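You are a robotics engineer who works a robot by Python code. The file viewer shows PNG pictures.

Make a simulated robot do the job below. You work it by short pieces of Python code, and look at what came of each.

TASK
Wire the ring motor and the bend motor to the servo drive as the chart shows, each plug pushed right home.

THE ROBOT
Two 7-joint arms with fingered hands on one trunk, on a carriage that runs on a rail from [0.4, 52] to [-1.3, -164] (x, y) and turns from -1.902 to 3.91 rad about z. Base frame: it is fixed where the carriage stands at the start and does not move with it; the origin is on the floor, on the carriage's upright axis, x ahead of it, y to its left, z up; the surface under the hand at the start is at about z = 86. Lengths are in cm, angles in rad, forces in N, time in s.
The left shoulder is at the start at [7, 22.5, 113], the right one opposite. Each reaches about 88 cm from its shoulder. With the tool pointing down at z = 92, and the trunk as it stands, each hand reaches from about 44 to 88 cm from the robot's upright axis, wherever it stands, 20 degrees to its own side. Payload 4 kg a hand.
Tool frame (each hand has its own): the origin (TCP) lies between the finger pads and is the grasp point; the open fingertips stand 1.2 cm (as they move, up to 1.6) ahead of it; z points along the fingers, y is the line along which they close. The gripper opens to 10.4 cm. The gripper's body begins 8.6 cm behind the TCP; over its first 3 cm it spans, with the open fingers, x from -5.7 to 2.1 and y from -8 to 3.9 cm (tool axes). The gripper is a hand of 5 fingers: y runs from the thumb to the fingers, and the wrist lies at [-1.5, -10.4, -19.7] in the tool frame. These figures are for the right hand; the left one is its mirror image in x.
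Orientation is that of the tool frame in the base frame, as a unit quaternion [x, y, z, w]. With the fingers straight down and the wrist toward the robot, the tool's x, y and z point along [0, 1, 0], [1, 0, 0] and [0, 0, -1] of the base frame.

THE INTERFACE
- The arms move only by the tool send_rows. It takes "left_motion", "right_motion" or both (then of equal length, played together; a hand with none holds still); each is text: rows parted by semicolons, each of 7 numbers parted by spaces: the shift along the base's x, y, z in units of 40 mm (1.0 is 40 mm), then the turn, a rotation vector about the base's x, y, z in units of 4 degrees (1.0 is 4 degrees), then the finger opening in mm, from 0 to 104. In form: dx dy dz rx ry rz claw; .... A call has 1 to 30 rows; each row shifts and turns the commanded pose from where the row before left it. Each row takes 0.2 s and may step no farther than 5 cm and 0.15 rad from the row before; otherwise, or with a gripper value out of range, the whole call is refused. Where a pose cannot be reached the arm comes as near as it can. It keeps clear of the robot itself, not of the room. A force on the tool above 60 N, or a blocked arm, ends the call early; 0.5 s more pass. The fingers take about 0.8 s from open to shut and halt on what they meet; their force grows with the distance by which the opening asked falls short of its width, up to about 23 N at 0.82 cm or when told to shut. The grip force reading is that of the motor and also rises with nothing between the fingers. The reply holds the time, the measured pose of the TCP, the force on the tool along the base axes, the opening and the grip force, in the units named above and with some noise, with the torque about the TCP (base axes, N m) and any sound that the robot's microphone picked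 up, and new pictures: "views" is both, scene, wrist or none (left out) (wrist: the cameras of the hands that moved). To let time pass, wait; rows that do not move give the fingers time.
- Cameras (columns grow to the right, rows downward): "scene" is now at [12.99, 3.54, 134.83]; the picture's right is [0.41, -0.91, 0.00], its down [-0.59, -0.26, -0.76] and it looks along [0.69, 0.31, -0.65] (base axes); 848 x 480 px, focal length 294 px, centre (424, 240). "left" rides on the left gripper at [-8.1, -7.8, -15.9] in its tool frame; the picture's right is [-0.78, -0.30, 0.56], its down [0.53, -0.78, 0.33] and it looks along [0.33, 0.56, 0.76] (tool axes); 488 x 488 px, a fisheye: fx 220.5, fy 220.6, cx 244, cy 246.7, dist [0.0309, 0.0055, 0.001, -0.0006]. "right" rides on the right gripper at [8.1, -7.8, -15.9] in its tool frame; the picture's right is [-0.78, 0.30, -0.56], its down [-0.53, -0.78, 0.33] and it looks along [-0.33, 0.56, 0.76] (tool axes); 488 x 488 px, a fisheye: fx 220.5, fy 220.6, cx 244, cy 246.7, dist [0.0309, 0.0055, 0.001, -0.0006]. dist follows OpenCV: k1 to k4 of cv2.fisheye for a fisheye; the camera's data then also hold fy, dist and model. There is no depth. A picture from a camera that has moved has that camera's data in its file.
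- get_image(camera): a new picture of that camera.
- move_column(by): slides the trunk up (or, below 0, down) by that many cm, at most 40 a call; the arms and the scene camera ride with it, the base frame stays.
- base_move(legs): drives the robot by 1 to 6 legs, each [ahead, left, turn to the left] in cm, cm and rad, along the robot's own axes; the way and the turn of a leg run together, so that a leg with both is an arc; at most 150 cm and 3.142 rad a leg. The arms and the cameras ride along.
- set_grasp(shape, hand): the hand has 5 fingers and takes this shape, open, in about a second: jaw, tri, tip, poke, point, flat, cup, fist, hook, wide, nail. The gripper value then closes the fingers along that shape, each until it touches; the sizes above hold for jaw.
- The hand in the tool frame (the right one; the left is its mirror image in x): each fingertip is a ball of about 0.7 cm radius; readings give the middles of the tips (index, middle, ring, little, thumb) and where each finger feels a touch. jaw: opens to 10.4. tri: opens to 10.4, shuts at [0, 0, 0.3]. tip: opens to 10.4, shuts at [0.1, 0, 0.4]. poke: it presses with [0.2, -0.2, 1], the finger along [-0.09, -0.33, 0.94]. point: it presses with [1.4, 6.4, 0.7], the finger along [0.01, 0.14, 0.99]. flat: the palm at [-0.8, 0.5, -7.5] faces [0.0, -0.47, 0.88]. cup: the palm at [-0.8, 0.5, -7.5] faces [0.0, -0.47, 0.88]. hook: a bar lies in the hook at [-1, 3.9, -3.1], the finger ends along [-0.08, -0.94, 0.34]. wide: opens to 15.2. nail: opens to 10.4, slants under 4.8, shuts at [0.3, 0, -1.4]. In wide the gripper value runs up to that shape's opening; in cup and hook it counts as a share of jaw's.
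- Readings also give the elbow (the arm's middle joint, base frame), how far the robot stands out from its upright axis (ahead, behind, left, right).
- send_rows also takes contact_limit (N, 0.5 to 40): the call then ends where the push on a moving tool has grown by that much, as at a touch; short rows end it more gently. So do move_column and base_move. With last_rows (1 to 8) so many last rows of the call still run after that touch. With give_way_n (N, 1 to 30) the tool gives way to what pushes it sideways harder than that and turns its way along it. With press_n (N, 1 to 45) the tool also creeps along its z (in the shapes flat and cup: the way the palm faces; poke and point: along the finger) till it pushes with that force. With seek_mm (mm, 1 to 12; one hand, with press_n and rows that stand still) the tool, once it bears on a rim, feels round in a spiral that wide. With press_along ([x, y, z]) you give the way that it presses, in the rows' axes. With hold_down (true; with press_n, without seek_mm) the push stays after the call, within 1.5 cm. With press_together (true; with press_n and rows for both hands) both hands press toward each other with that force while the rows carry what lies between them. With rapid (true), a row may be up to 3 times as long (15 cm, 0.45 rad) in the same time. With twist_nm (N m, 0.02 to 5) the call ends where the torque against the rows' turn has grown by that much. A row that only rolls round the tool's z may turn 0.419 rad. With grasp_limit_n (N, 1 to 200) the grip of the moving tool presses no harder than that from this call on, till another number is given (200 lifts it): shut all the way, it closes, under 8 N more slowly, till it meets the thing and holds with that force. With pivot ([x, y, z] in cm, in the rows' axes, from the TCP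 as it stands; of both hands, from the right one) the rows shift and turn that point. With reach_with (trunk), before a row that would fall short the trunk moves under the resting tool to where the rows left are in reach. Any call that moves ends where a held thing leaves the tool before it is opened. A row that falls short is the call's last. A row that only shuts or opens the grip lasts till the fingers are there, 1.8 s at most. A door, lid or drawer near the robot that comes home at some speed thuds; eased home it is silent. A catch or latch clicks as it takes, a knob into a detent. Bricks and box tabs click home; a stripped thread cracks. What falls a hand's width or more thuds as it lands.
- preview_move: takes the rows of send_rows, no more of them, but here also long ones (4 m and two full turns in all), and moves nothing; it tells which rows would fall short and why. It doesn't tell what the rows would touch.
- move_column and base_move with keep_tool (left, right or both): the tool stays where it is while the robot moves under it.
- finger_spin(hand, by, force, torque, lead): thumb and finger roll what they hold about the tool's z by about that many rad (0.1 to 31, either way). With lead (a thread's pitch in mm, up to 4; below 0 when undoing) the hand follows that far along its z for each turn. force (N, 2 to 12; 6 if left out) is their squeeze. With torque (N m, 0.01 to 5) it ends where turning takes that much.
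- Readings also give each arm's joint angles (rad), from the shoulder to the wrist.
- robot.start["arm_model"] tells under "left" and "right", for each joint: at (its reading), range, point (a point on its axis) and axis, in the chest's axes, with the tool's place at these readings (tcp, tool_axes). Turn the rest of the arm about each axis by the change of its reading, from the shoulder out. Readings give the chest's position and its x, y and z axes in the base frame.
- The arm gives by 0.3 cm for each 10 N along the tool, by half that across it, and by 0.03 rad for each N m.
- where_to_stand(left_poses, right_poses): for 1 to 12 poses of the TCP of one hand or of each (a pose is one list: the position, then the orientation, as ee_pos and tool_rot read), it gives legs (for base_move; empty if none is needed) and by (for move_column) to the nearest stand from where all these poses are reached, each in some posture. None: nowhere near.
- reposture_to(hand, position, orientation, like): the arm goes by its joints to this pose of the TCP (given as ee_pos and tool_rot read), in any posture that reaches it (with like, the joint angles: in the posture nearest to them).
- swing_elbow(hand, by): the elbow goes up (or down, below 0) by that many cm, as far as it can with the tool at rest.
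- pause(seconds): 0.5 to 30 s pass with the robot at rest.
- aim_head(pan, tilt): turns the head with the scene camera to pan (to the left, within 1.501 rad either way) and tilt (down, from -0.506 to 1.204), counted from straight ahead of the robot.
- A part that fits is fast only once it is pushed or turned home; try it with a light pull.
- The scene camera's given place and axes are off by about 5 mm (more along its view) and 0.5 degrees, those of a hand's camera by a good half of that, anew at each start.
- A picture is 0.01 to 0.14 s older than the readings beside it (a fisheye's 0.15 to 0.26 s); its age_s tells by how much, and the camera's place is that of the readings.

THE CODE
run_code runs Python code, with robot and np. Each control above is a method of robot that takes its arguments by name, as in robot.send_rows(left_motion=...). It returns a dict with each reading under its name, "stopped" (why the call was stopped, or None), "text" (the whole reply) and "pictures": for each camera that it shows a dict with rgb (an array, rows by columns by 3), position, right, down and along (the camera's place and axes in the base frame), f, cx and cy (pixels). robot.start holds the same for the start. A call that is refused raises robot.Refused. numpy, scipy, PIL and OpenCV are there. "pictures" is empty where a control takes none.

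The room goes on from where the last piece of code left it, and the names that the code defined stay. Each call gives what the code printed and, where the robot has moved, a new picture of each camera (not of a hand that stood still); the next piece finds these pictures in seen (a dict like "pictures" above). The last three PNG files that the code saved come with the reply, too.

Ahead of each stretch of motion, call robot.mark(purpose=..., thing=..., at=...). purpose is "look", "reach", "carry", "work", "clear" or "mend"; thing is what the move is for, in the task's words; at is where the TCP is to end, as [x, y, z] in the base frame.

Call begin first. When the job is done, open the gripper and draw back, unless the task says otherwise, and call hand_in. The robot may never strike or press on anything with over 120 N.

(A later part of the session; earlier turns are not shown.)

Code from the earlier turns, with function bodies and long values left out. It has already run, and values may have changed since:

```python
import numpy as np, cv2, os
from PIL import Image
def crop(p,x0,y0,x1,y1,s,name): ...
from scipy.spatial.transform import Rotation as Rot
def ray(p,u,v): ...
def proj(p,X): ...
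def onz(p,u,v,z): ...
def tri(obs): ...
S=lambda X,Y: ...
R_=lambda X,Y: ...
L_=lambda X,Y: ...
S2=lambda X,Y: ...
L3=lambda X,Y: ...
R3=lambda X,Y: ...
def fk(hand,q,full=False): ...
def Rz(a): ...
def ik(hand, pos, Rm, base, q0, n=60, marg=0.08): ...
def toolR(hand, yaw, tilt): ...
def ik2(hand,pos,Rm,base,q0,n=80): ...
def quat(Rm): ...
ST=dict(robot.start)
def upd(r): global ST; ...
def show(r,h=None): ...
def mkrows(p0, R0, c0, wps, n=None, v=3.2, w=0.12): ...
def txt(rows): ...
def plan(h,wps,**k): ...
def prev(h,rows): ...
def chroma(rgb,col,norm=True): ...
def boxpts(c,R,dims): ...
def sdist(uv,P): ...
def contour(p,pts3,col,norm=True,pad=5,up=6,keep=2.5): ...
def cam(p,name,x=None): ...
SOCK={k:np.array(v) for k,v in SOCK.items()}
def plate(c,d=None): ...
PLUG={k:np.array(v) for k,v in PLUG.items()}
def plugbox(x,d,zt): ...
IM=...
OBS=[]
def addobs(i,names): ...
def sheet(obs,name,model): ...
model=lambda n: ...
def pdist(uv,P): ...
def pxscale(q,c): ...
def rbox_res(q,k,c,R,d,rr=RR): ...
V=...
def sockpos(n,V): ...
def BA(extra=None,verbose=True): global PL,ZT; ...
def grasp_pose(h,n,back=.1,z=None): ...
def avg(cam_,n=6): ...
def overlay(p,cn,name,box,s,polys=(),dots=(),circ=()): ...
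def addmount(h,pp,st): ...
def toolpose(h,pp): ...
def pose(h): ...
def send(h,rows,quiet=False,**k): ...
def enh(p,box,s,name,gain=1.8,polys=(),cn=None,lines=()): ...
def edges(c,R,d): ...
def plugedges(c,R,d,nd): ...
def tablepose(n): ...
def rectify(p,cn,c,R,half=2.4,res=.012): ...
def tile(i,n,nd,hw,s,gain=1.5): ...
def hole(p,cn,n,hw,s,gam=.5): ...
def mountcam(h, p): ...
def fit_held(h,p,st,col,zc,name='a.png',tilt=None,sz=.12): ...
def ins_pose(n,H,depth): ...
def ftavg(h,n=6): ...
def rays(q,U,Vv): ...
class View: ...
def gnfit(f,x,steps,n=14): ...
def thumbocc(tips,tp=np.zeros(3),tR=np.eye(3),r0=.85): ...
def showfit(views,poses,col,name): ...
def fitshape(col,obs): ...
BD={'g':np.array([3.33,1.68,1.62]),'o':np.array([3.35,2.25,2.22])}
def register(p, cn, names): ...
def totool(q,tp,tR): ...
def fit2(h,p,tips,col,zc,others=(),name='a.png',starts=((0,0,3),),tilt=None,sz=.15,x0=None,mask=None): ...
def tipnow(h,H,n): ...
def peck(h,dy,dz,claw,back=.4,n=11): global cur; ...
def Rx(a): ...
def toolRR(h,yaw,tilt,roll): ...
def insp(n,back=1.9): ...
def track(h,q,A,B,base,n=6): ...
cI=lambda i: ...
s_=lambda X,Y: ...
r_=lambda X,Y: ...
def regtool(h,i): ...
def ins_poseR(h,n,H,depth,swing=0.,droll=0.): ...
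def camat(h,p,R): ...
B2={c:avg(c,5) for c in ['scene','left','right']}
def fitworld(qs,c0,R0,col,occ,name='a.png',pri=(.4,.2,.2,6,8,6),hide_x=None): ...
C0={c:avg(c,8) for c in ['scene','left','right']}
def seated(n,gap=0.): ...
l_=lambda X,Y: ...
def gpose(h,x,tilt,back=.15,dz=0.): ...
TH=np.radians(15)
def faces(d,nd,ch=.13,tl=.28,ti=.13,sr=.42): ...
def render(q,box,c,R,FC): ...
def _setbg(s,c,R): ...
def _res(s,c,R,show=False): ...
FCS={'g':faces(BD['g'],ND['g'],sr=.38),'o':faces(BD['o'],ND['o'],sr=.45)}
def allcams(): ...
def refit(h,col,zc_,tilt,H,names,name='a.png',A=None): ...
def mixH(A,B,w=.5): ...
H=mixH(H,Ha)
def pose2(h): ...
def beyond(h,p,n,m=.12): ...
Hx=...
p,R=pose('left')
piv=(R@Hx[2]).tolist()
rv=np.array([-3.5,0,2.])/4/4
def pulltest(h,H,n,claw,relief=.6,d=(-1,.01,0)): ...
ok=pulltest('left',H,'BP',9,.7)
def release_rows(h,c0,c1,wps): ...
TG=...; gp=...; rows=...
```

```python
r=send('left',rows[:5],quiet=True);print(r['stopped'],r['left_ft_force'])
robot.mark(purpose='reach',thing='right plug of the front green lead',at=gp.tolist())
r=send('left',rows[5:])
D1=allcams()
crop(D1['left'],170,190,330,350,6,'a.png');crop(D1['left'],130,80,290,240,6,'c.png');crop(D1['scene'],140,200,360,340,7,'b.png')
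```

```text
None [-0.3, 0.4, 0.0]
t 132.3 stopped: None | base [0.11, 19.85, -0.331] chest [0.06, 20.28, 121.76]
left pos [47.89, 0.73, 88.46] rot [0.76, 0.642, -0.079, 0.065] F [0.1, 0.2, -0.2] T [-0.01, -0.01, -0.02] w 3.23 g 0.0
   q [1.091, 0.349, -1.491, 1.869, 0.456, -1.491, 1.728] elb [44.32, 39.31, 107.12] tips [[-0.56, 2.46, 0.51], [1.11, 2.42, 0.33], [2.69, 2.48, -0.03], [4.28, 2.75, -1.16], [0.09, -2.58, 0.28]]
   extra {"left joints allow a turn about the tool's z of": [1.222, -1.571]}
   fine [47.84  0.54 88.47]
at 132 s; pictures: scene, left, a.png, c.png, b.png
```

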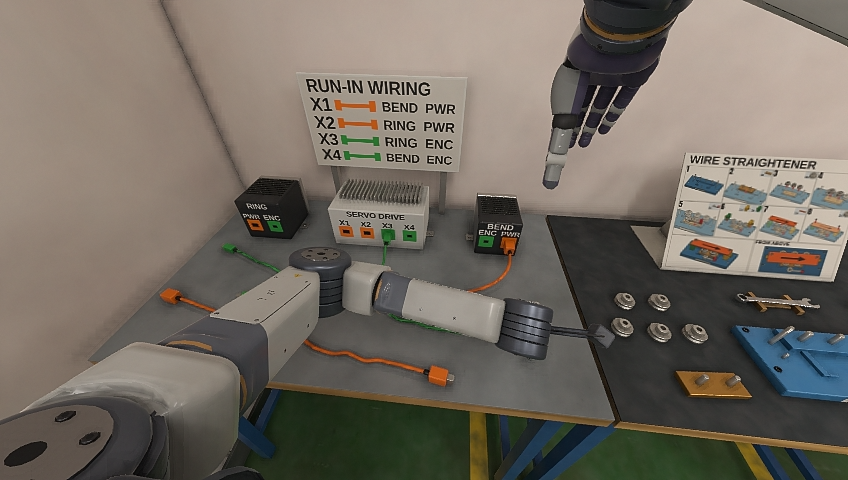

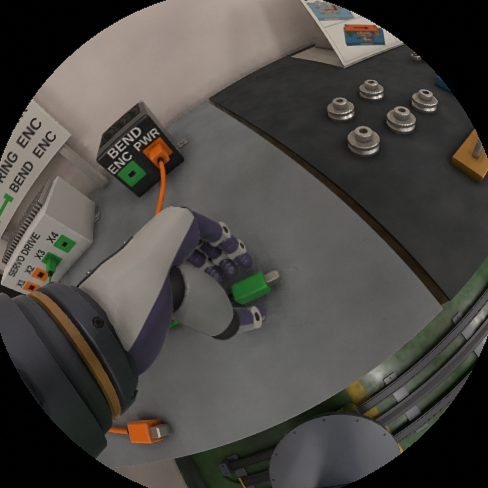

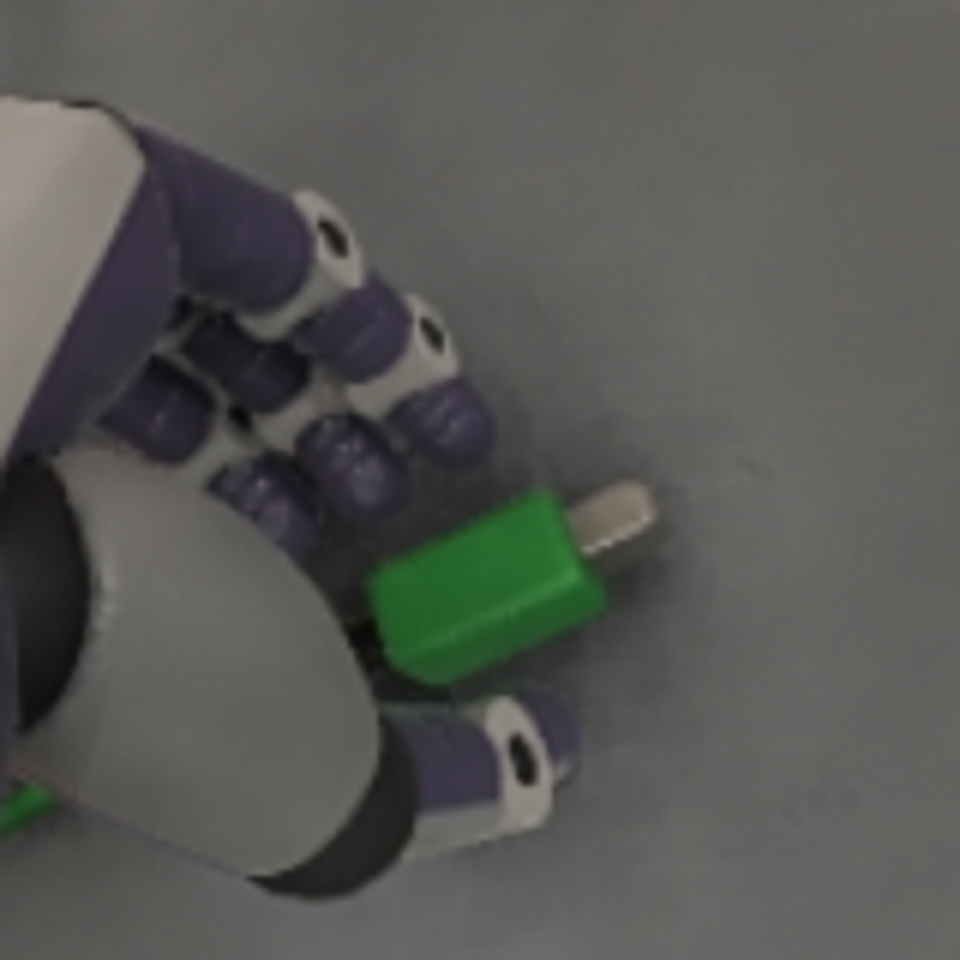

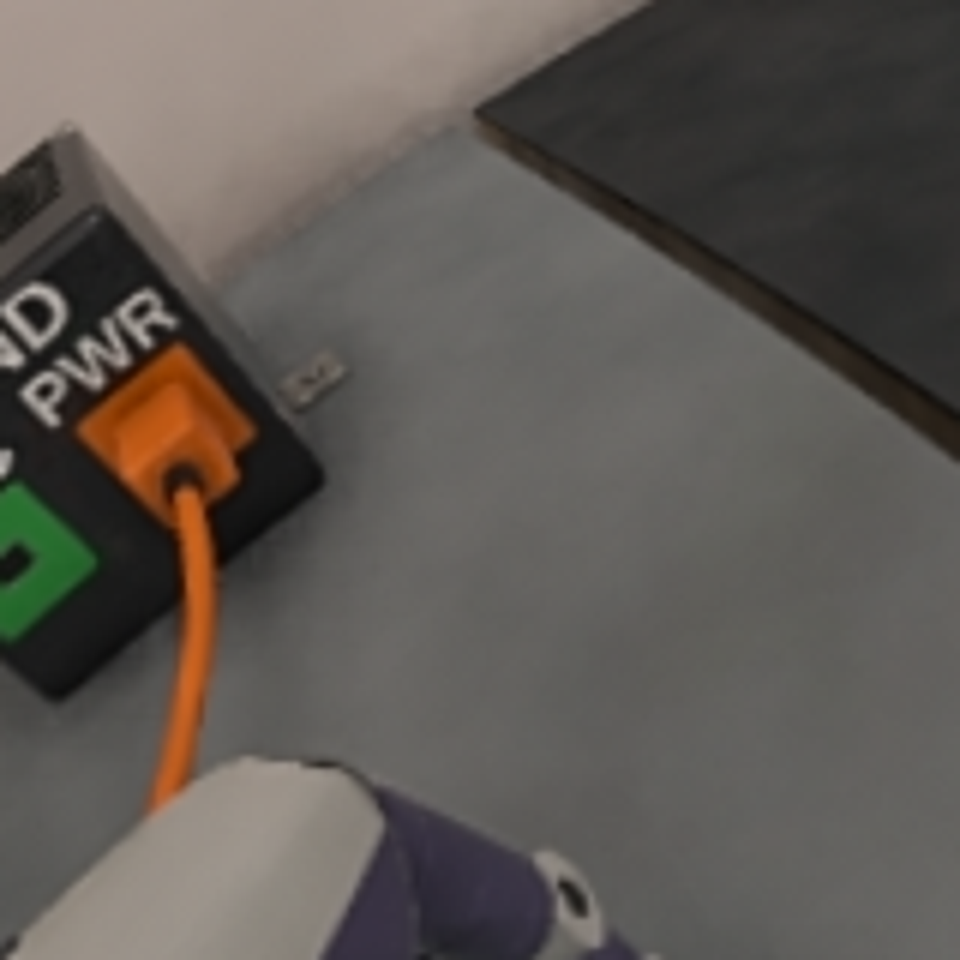

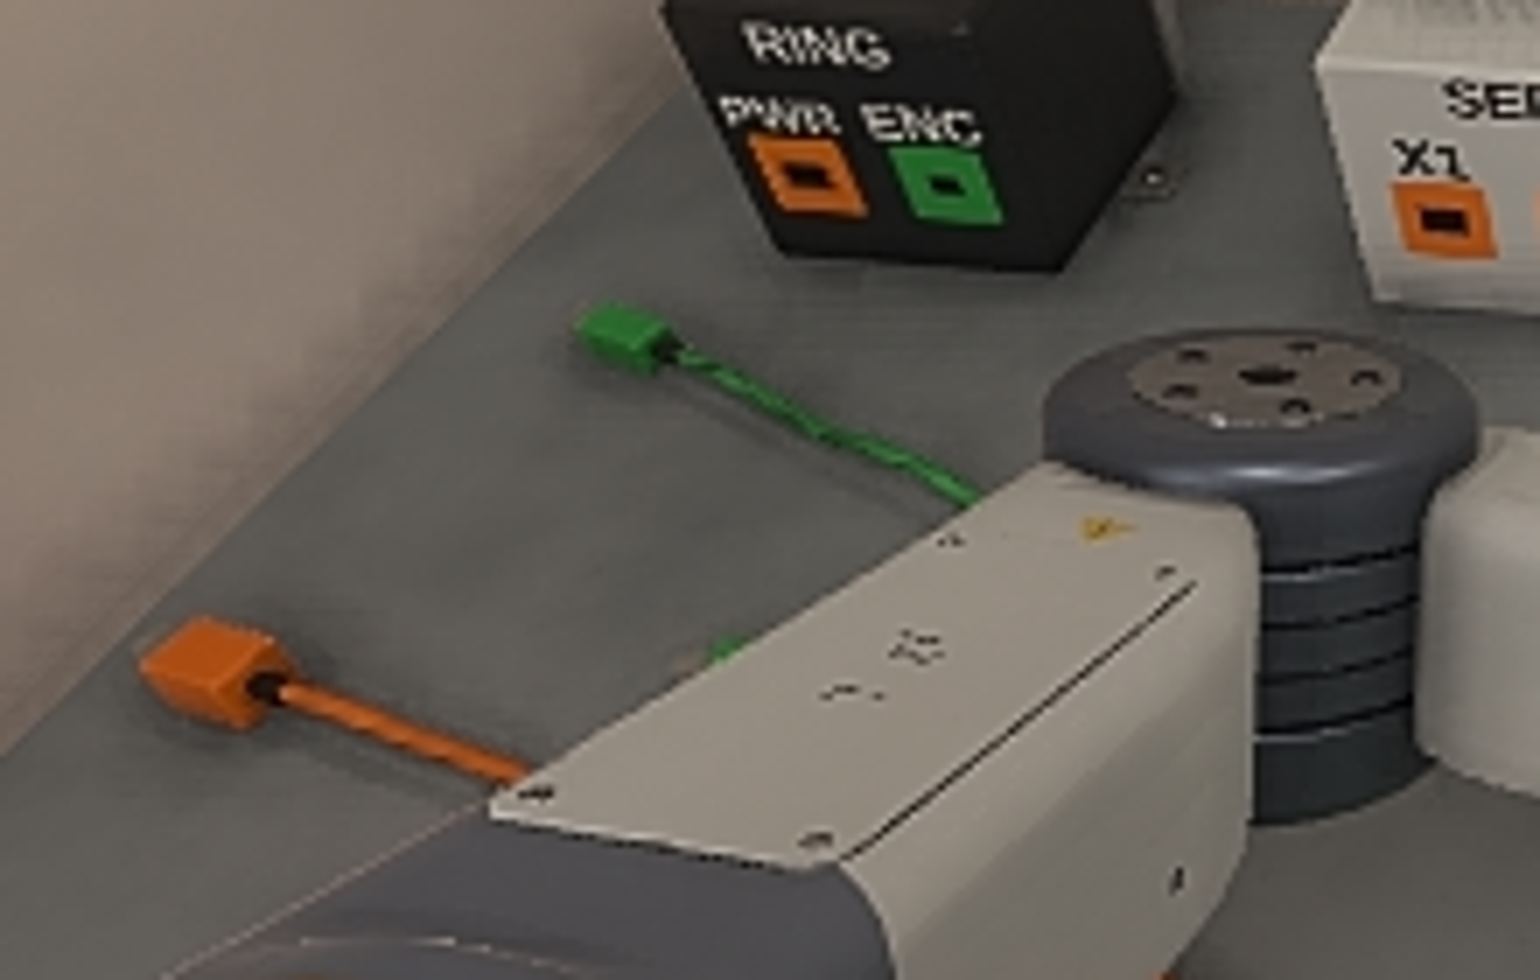

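```python
IM['l11']=('left',D1['left']);addobs('l11','BE X4 g2R o2R')
def closeon(h,gp,c_open,c_shut):
    p,R=pose2(h);d=gp-p
    r=send(h,[np.r_[d[:2]*.7/4,d[2]*.45/4,0,0,0,c_open],np.r_[d[:2]*.3/4,d[2]*.4/4,0,0,0,c_open-3],[0,0,d[2]*.15/4,0,0,0,c_open-8],[0,0,0,0,0,0,c_open-18],[0,0,0,0,0,0,c_shut],[0,0,0,0,0,0,c_shut]])
    assert r[h+'_grip_force']>15
    return pose2(h)[0][2]
zg=closeon('left',gp,33,6)
robot.mark(purpose='carry',thing='green plug to BEND ENC, nose flat',at=[74.4,8.8,91])
p,R=pose('left')
rows=plan('left',[(p+[.3,0,2.8],toolRR('left',-1.68,TG,np.radians(3)),6),([57,5,95.5],toolRR('left',-.9,TG,np.radians(35)),6),([66,8.5,94.2],toolRR('left',-.15,TG,np.radians(76)),6),([69.5,8.9,92],toolRR('left',-.01,TG,np.radians(86)),6)],v=2.3,w=.125)
prev('left',rows)
r=send('left',rows)
D2=allcams()
IM['l12']=('left',D2['left']);addobs('l12','BE')
IM['s12']=('scene',D2['scene']);addobs('s12','RP RE X1 X2 o2R o2L')
IM['r12']=('right',D2['right']);addobs('r12','X1 X2 BE')
BA(verbose=False);print(V['B'],V['D'],V['R'],V['nl12'])
zc_g=zg-85.93-.81
H=fit2('left',D2['left'],ST['left_fingertips'],'g',zc_g,others=[cI('s12'),cI('r12')],name='b.png',starts=[(-4,2,3)],tilt=TG)
sheet([o for o in OBS if o[0] in('l12','s12','r12')],'c.png',model)
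```

```text
t 134.1 stopped: None | base [0.11, 19.85, -0.331] chest [0.07, 20.28, 121.76]
left pos [48.29, 0.75, 87.49] rot [0.76, 0.642, -0.079, 0.065] F [-0.3, 0.3, 0.9] T [0.02, 0.02, 0.01] w 1.75 g 23.5
   q [1.077, 0.351, -1.497, 1.848, 0.44, -1.468, 1.724] elb [44.33, 39.37, 106.23] tips [[-0.75, 1.56, 0.33], [0.99, 1.58, 0.47], [2.69, 1.26, 0.04], [4.2, 1.34, -1.22], [-0.06, -1.11, 0.11]]
   extra {'left_mean force': [0.11, 0.21, 0.33], 'left_touch': [[-0.65, 1.1, 0.29], [1.04, 1.2, 0.3], [2.62, 0.82, 0.01], None, [-0.06, -0.6, 0.22]], 'right_mean force': [-0.2, 0.27, -0.28], "left joints allow a turn about the tool's z of": [1.222, -1.571]}
   fine [48.31  0.61 87.39]
21 rows: every row is in reach
left fingertips at the last pose, as now bent (base frame): [[70.2, 8.9, 90.4], [68.6, 8.5, 90.4], [66.8, 8.6, 90.7], [65.1, 9.4, 90.6], [69.6, 8.8, 93.1]]
t 138.8 stopped: None | base [0.11, 19.85, -0.331] chest [0.06, 20.28, 121.79]
left pos [69.38, 9.0, 92.2] rot [-0.067, 0.729, -0.677, 0.075] F [-0.7, 0.7, -0.7] T [0.01, 0.01, 0.01] w 1.56 g 22.9
   q [0.691, 0.457, -0.534, 1.323, 1.237, -1.108, 2.356] elb [38.2, 46.04, 99.07] tips [[-0.66, 1.58, 0.45], [1.14, 1.47, 0.32], [2.73, 1.18, 0.02], [4.11, 1.32, -1.15], [-0.16, -1.27, 0.22]]
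   extra {'left_touch': [[-0.56, 1.11, 0.21], [1.14, 0.94, 0.3], [2.6, 0.62, -0.05], None, [-0.07, -0.69, 0.17]], "left joints allow a turn about the tool's z of": [2.967, -1.222]}
   fine [69.5   9.08 92.06]
miss l12 BE
it 6 cost 1338.0396616787427 7719
[76.24  5.2  90.88 -0.01] [76.53 38.26 90.9  -0.01] [76.83 71.35 90.91 -0.  ] [0. 0. 0. 0. 0. 0.]
x [ 0.07  0.17 -0.05 -1.95  0.61  1.41] +- [0.01 0.02 0.02 0.91 0.74 0.61] cost 142.1 centre [ 0.27  0.3  -0.75] tip [ 3.21  0.37 -0.79]
at 139 s; pictures: scene, left, b.png, c.png
```

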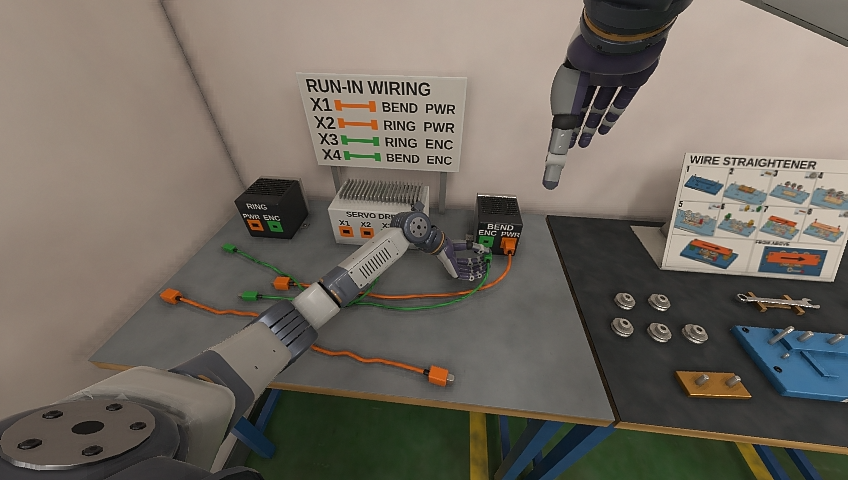

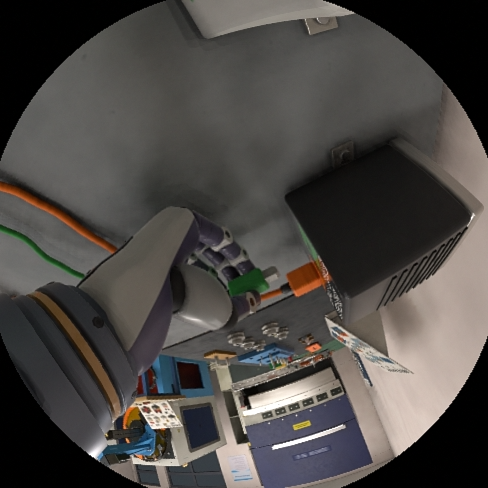

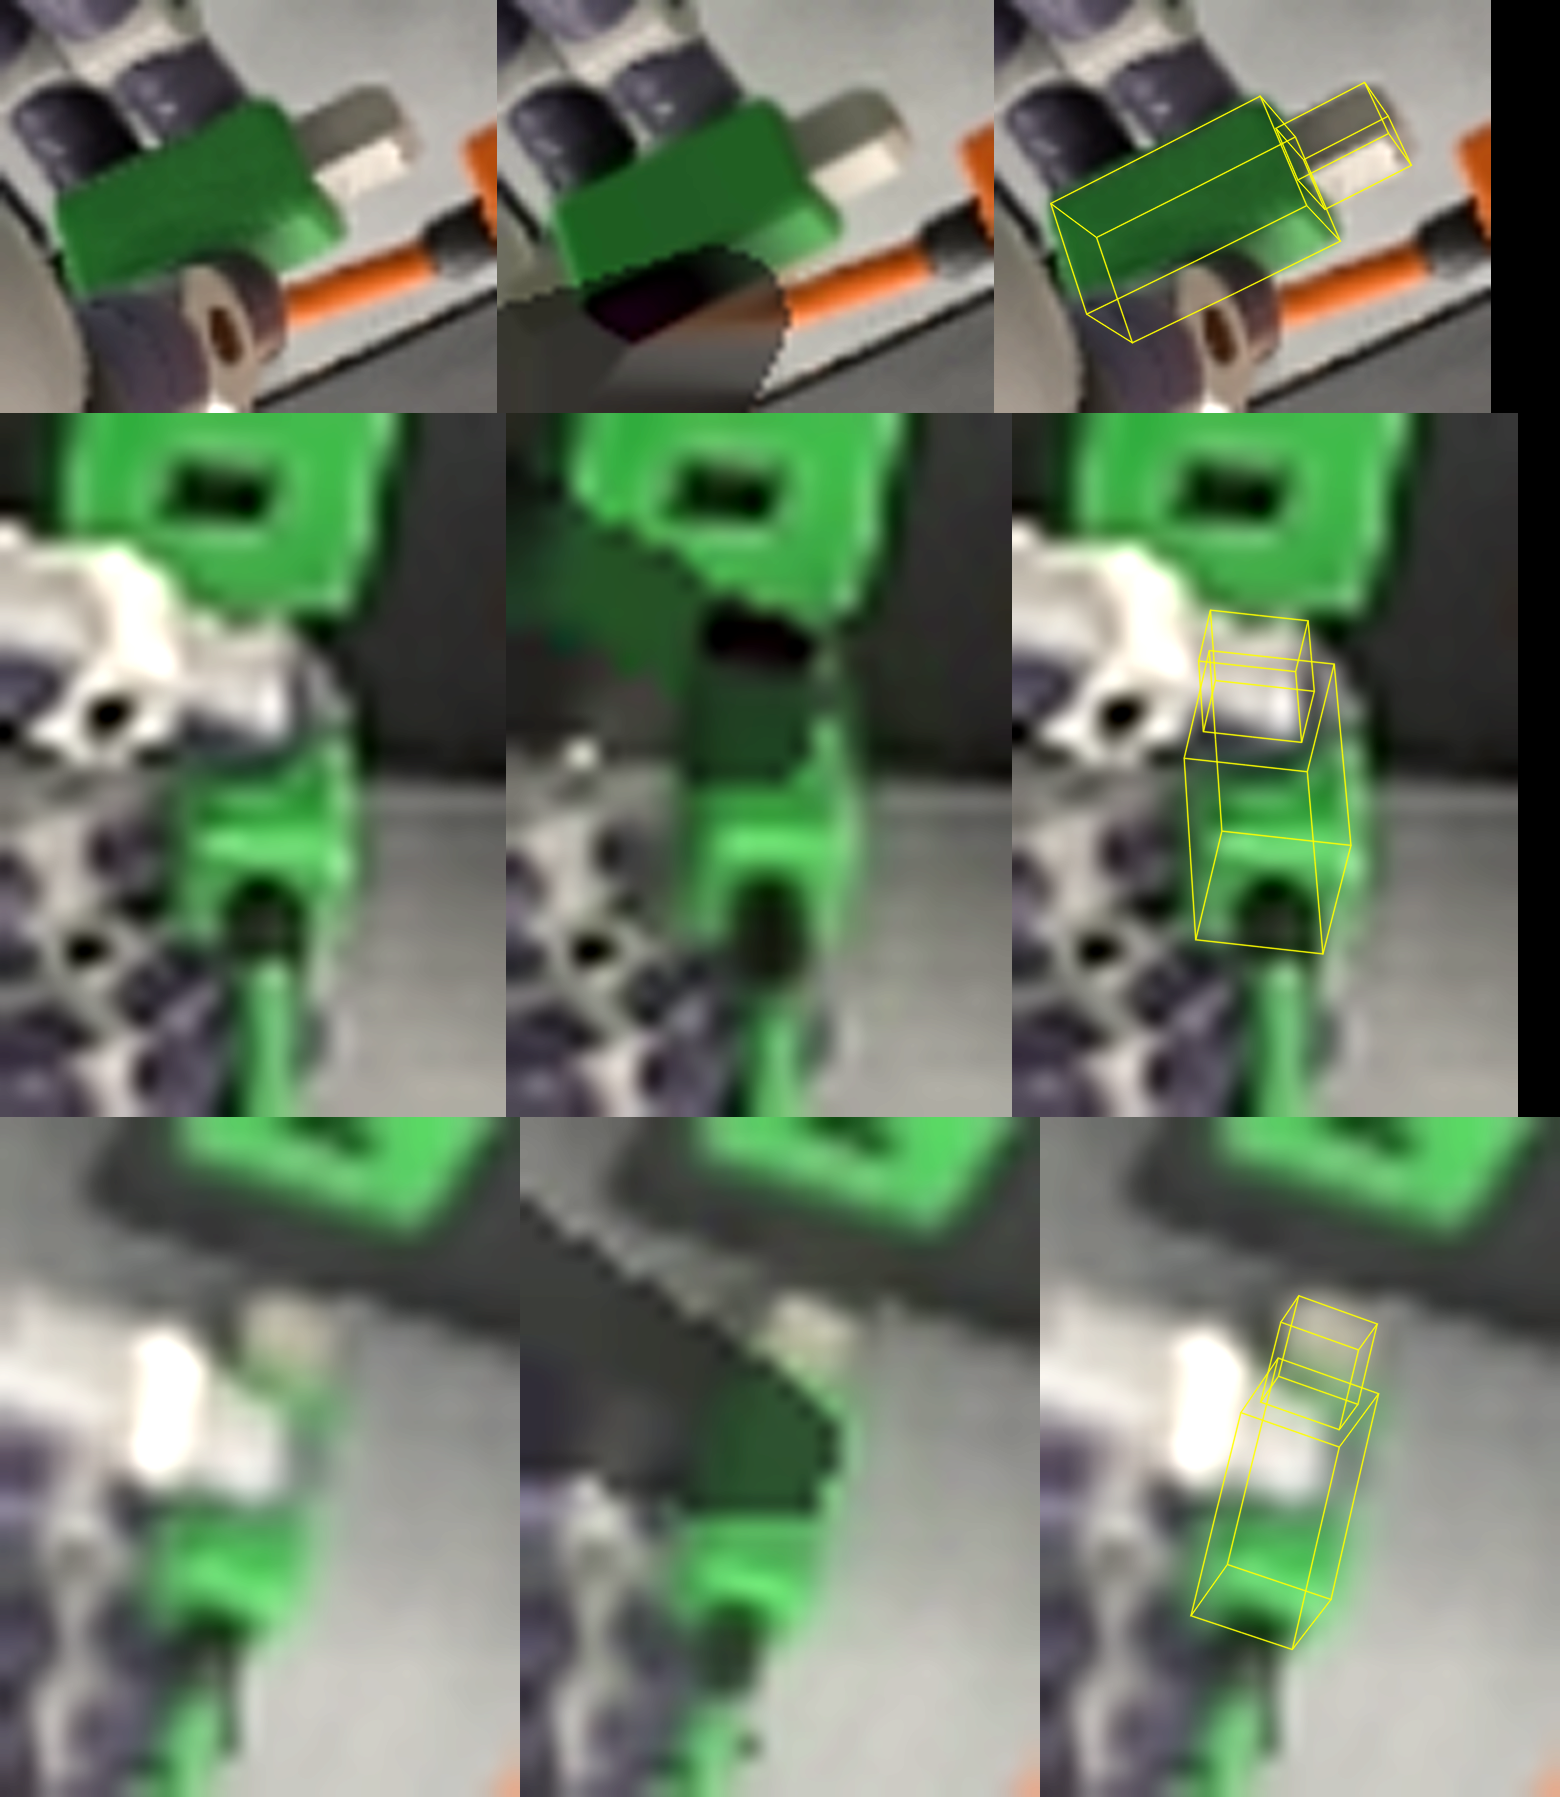

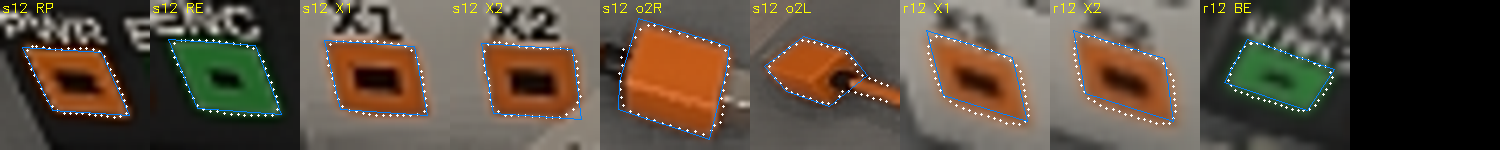

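```python
qs=register(B2['scene'],'scene',['X4','BE','BP'])[0];qr=register(B2['right'],'right',['X4','BE','BP'])[0]
X,e=tri([(qs,290+285/8,160+228/8),(qr,203/8,110+99/8)]);lens=cam(B2['left'],'left');M=np.array([lens['right'],lens['down'],lens['along']])
print(X,e,M@(X-lens['position']))
m=mountcam('left',D2['left']);Mm=np.array([m['right'],m['down'],m['along']]).T
for dr in(0,-1.5,-3):
    p,R=ins_poseR('left','BE',H,1.5,droll=np.radians(dr));c=p+R@(m['position']+Mm@(M@(X-lens['position'])))
    P=boxpts(c,R@Mm,np.array([2.2,2.2,2.2]));print(dr,p,camat('left',p,R),'lowest',P[P[:,2].argmin()],'xmax',P[P[:,0].argmax()])
Image.fromarray(np.hstack([enh(D1['scene'],(570,310,630,360),10,None,1.8),enh(B2['scene'],(300,170,350,220),10,None,1.8)])).save('a.png')
```

```text
[ 80.28  52.15 102.29] [array([0., 0.]), array([-0., -0.])] [-0.18  0.88 -1.26]
0 [74.55  8.96 91.19] [78.94 25.92 99.68] lowest [78.25 26.76 99.34] xmax [ 80.5   27.65 101.3 ]
-1.5 [74.55  8.95 91.21] [ 78.93  25.69 100.14] lowest [78.25 26.53 99.83] xmax [ 80.49  27.37 101.81]
-3 [74.55  8.94 91.23] [ 78.93  25.44 100.6 ] lowest [ 78.25  26.29 100.3 ] xmax [ 80.49  27.08 102.31]
at 139 s; pictures: a.png
```

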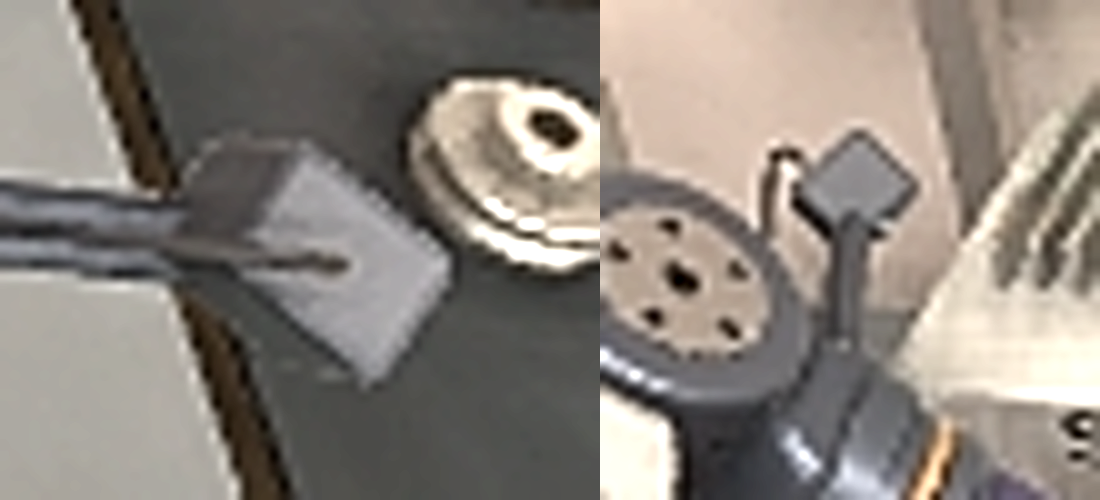

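```python
ZB=np.array([0,.03,-.04])
def feed(h,n,H,claw,start,dr=0.,sw=0.,zb=None,poser=None):
    zb=ZB if zb is None else zb;p,R=start;ps=poser or (lambda d:ins_poseR(h,n,H,d,np.radians(sw),np.radians(dr)))
    d0=(p+R@H[2]-SOCK[n])[0]
    p1,R1=ps(max(-1.6,(d0-.5)/2));p2,R2=ps(-.5)
    r=send(h,mkrows(p,R,claw,[(p1+zb,R1,claw),(p2+zb,R2,claw)],v=1.0,w=.06),quiet=True)
    t=pose2(h);e=t[0]+t[1]@H[2]-SOCK[n];print('before',e,r[h+'_ft_force'],r[h+'_torque'],r['stopped'])
    cy,cz=-(e[1:]-zb[1:])*.6
    robot.mark(purpose='work',thing='plug into '+n,at=ps(1.2)[0].tolist())
    r=send(h,[[.15/4,cy/8,cz/8,0,0,0,claw]]*2+[[.15/4,-.0015/4,0,0,0,0,claw]]*5,contact_limit=5)
    t=pose2(h);e=t[0]+t[1]@H[2]-SOCK[n];print('after',e);return e
e=feed('left','BE',H,6,pose2('left'),dr=-1.5)
if e[0]>.1:
    r=send('left',[[0,0,0,0,0,0,6]]*5,press_n=13,press_along=[1,-0.01,0]);print(tipnow('left',H,'BE'))
```

```text
before [-0.41  0.03 -0.11] [-0.8, -0.5, -0.1] [0.07, 0.06, 0.0] None
t 142.2 stopped: None | base [0.11, 19.85, -0.331] chest [0.09, 20.22, 121.82]
left pos [73.38, 8.92, 91.12] rot [-0.066, 0.722, -0.684, 0.082] F [-3.8, 0.5, -0.4] T [0.0, 0.0, -0.04] w 1.55 g 22.8
   q [0.771, 0.394, -0.517, 1.101, 1.278, -1.086, 2.201] elb [40.21, 43.44, 100.14] tips [[-0.66, 1.47, 0.26], [1.14, 1.47, 0.32], [2.73, 1.18, 0.02], [4.11, 1.32, -1.15], [-0.01, -1.19, 0.21]]
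   extra {'left_touch': [[-0.56, 1.02, 0.31], [1.15, 0.95, 0.27], [2.72, 0.62, 0.0], None, [0.05, -0.77, 0.23]], "left joints allow a turn about the tool's z of": [2.443, -0.698]}
   fine [73.43  9.07 91.05]
after [ 0.36  0.04 -0.14]
t 143.7 stopped: None | base [0.11, 19.85, -0.331] chest [-0.05, 20.2, 121.86]
left pos [73.97, 8.94, 91.15] rot [-0.065, 0.724, -0.682, 0.081] F [-11.1, 1.6, -0.2] T [0.0, 0.05, -0.01] w 1.55 g 22.6
   q [0.791, 0.382, -0.517, 1.061, 1.285, -1.089, 2.178] elb [40.17, 42.83, 100.68] tips [[-0.66, 1.47, 0.26], [1.14, 1.47, 0.32], [2.73, 1.18, 0.02], [4.11, 1.32, -1.15], [0.1, -1.19, 0.21]]
   extra {'left_mean force': [-6.75, 1.29, 0.36], 'left_touch': [[-0.59, 1.01, 0.29], [1.07, 1.03, 0.31], [2.74, 0.66, 0.02], None, [0.1, -0.77, 0.23]], 'right_mean force': [0.0, 0.01, 0.02], "left joints allow a turn about the tool's z of": [2.443, -0.698]}
   fine [73.84  9.01 91.08]
(array([ 0.78,  0.04, -0.15]), array([-88.52,   0.42,  -0.69]))
at 144 s; pictures: scene, left
```

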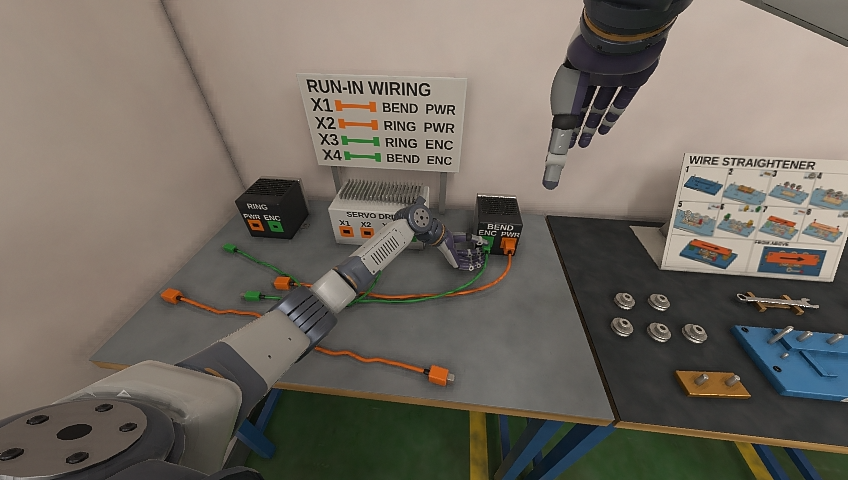

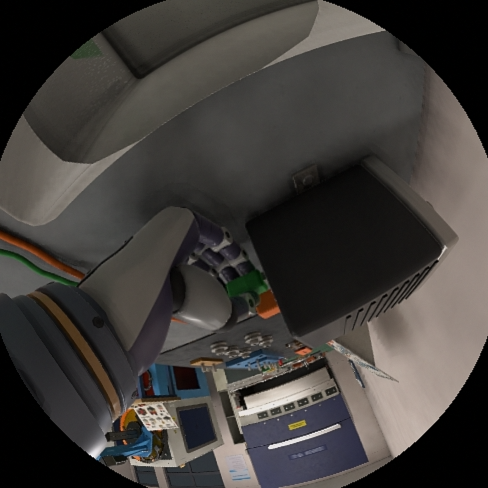

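```python
r=send('left',[[0,0,0,0,0,0,6]]*7,press_n=21,press_along=[1,-0.01,0]);print(tipnow('left',H,'BE'))
if r.get('heard'): ok=pulltest('left',H,'BE',6,.7);print(ok)
E0={'scene':avg('scene',16)}
enh(E0['scene'],(205,230,315,310),14,'a.png',1.5)
```

```text
t 145.6 stopped: None | base [0.11, 19.85, -0.331] chest [0.01, 20.36, 121.78]
left pos [74.51, 8.86, 91.14] rot [-0.064, 0.724, -0.682, 0.08] F [-15.9, 2.6, 1.7] T [-0.03, 0.01, -0.03] w 1.55 g 22.6
   q [0.813, 0.368, -0.513, 1.011, 1.293, -1.096, 2.147] elb [41.11, 42.36, 100.91] tips [[-0.66, 1.47, 0.26], [1.14, 1.47, 0.32], [2.78, 1.06, -0.09], [4.11, 1.32, -1.15], [0.1, -1.19, 0.21]]
   extra {'left_mean force': [-14.0, 2.26, 0.94], 'left_touch': [[-0.58, 0.95, 0.31], [1.05, 1.0, 0.38], [2.82, 0.61, -0.09], None, [0.16, -0.94, 0.25]], 'right_mean force': [0.04, 0.19, 0.22], "left joints allow a turn about the tool's z of": [2.443, -0.524], 'heard': 'snap'}
   fine [74.56  8.95 91.17]
(array([ 1.51, -0.03, -0.07]), array([-88.54,   0.55,  -0.87]))
pull F [5.0, -0.7, 0.9] tip [ 1.2   0.01 -0.13] None None
True
at 147 s; pictures: scene, left, a.png
```

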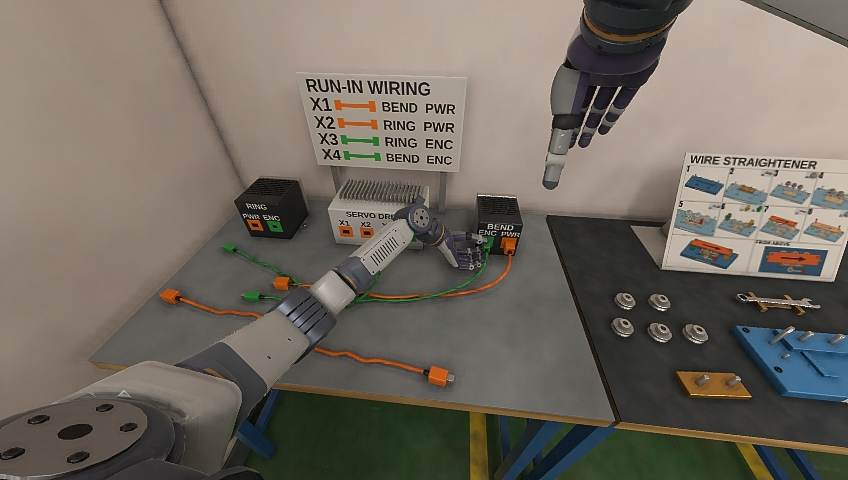

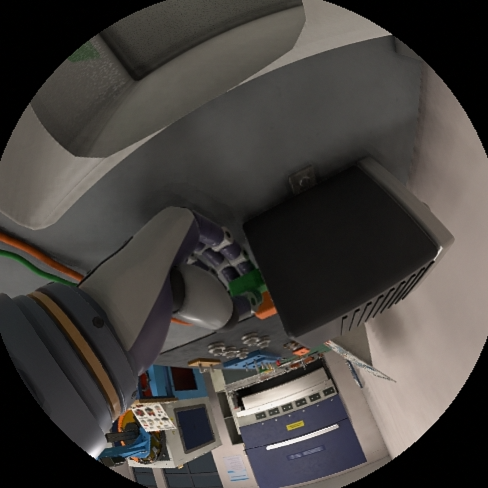

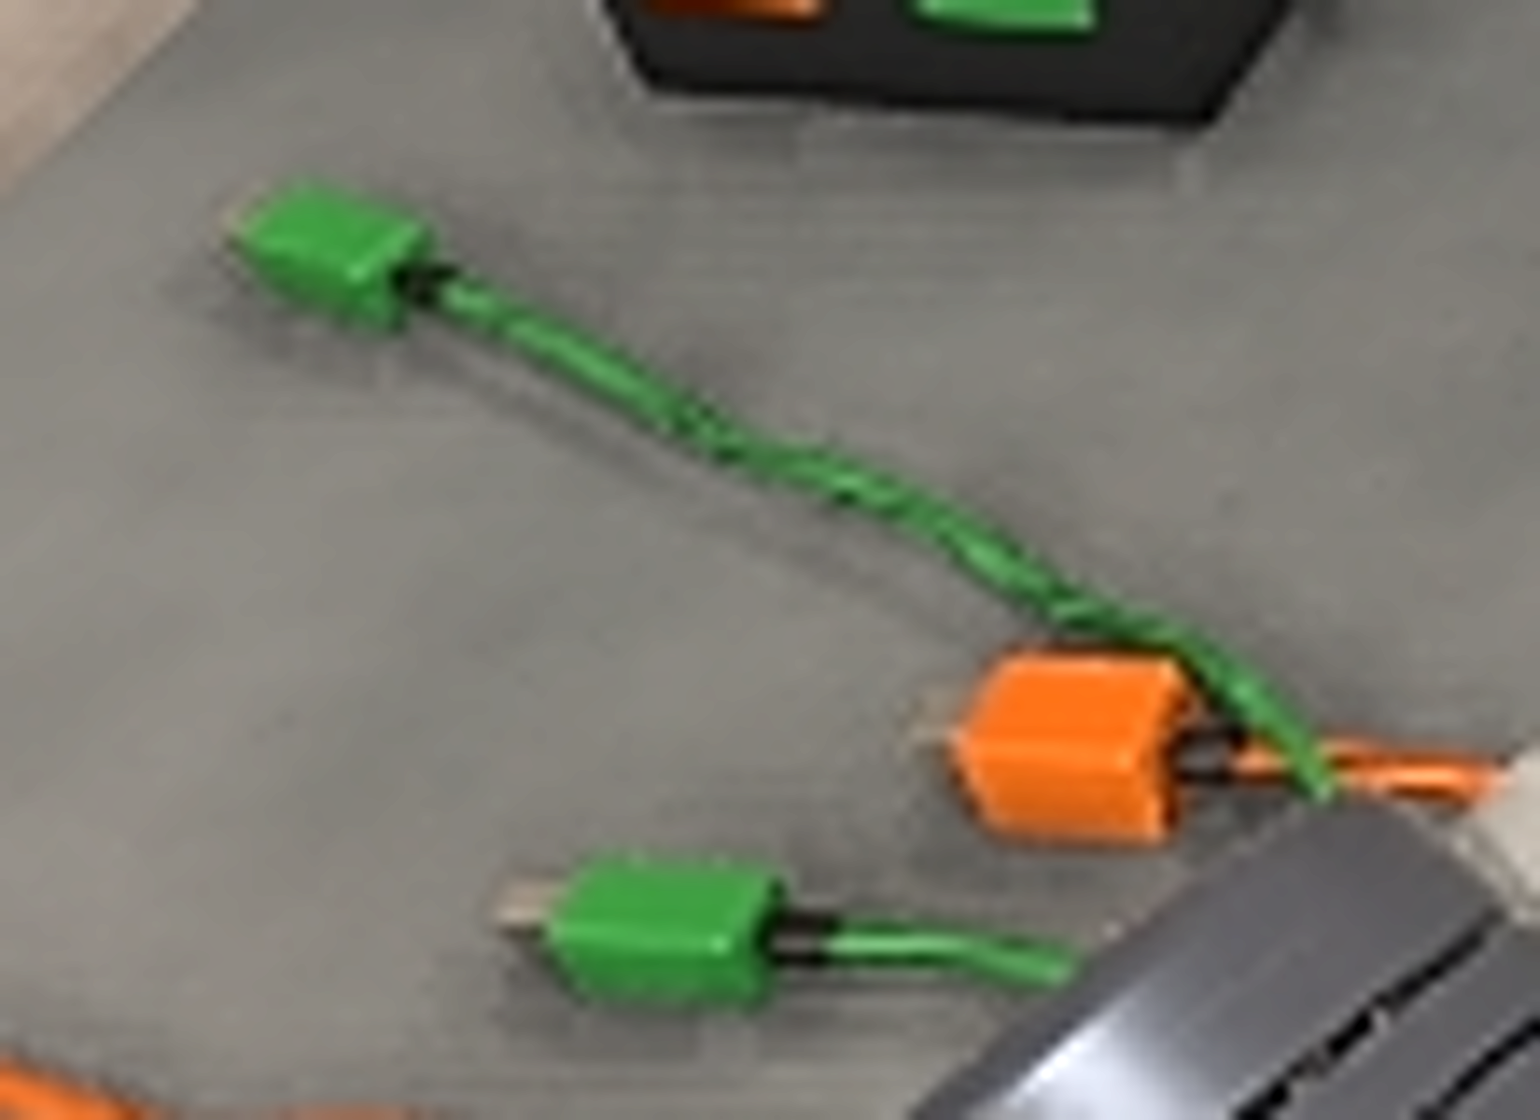

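```python
def fit_table(qs,xy,yaw,roll,col,occ=(),pri_roll=8):
    d=BD[col]
    def un(x):
        R=Rz(yaw+np.radians(x[3]))@Rot.from_euler('y',x[4],degrees=True).as_matrix()@Rx(np.radians(roll+x[5]))
        hgt=np.abs(R[2])@(d/2-.1)+.1
        return np.array([xy[0]+x[0],xy[1]+x[1],85.95+hgt+x[2]]),R
    x=np.zeros(6);vs=[View(q,*un(x),col,FCS[col],occ=occ,sy=.6,sc=1.1) for q in qs]
    f=lambda x:np.concatenate([v.res(*un(x)) for v in vs]+[x/np.array([1,1,.05,15,3,pri_roll])])
    for _ in range(4):
        x,cst,sd=gnfit(f,x,np.array([.06,.06,.04,2,2,3.]),8)
        for v in vs:v.setbg(*un(x))
    r=f(x);c,R=un(x);print('c',c,'yaw',round(yaw+np.radians(x[3]),3),'pitch',round(x[4],1),'roll',round(roll+x[5],1),'+-',sd[[0,3,5]],'cost',round(r@r,1),round(r@r/len(r)*1000,1))
    return (c,R),vs,np.array([c[0],c[1],yaw+np.radians(x[3])]),roll+x[5]
qs=register(E0['scene'],'scene','X1 X2 RP RE'.split())[0];q0=register(C0['scene'],'scene','X4 BE BP'.split())[0]
e_=lambda X,Y,z:onz(qs,205+X/14,230+Y/14,z)
vsA=[];ps=[]
for nm,(X,Y),col,yaw,rolls in[('g2L',(660,928),'g',1.65,(0,90)),('o1L',(1075,745),'o',1.65,(0,-30,60,90)),('g1L',(332,250),'g',1.2,(0,90))]:
    c=e_(X,Y,86.9);print(nm,c)
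    for ro in rolls:
        P_,vs,_,_=fit_table([qs],c,yaw,ro,col,pri_roll=15);vsA+=vs;ps.append((P_,col))
print('old g2L')
for ro in(0,90):fit_table([q0],PLUG['g2L'],1.7,ro,'g')
showfit(vsA[:2],[p[0] for p in ps[:2]],'g','a.png');showfit(vsA[2:6],[p[0] for p in ps[2:6]],'o','b.png')
Image.fromarray(np.hstack([enh(C0['scene'],(228,282,268,310),18,None,1.5),enh(E0['scene'],(231,282,271,310),18,None,1.5)])).save('c.png')
```

```text
g2L [54.93 64.44 86.9 ]
c [54.99 64.25 86.77] yaw 1.603 pitch 0.1 roll -0.4 +- [0.05 1.84 2.58] cost 28.7 21.7
c [54.97 64.21 86.82] yaw 1.598 pitch -0.2 roll 87.8 +- [0.05 1.82 2.42] cost 29.2 21.9
o1L [59.59 59.3  86.9 ]
c [59.41 58.94 87.11] yaw 1.6 pitch 0.4 roll -2.1 +- [0.05 1.3  1.48] cost 70.6 45.6
c [59.41 58.93 87.12] yaw 1.602 pitch 0.6 roll -2.2 +- [0.05 1.3  1.46] cost 73.6 47.6
c [59.39 58.91 87.13] yaw 1.595 pitch 0.6 roll 87.5 +- [0.05 1.33 1.43] cost 74.4 48.1
c [59.39 58.92 87.13] yaw 1.596 pitch 0.5 roll 87.8 +- [0.05 1.3  1.49] cost 70.8 45.6
g1L [70.78 80.41 86.9 ]
c [70.73 80.15 86.77] yaw 1.274 pitch 0.1 roll 0.5 +- [0.08 2.04 4.29] cost 16.8 17.2
c [70.67 80.1  86.8 ] yaw 1.278 pitch 0.4 roll 90.0 +- [0.09 2.21 4.4 ] cost 17.1 17.4
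old g2L
c [54.96 65.17 86.79] yaw 1.743 pitch -0.8 roll -1.3 +- [0.06 2.09 2.9 ] cost 31.1 22.5
c [54.92 65.15 86.85] yaw 1.709 pitch -1.2 roll 87.4 +- [0.06 1.96 2.65] cost 29.8 22.1
at 147 s; pictures: a.png, b.png, c.png
```

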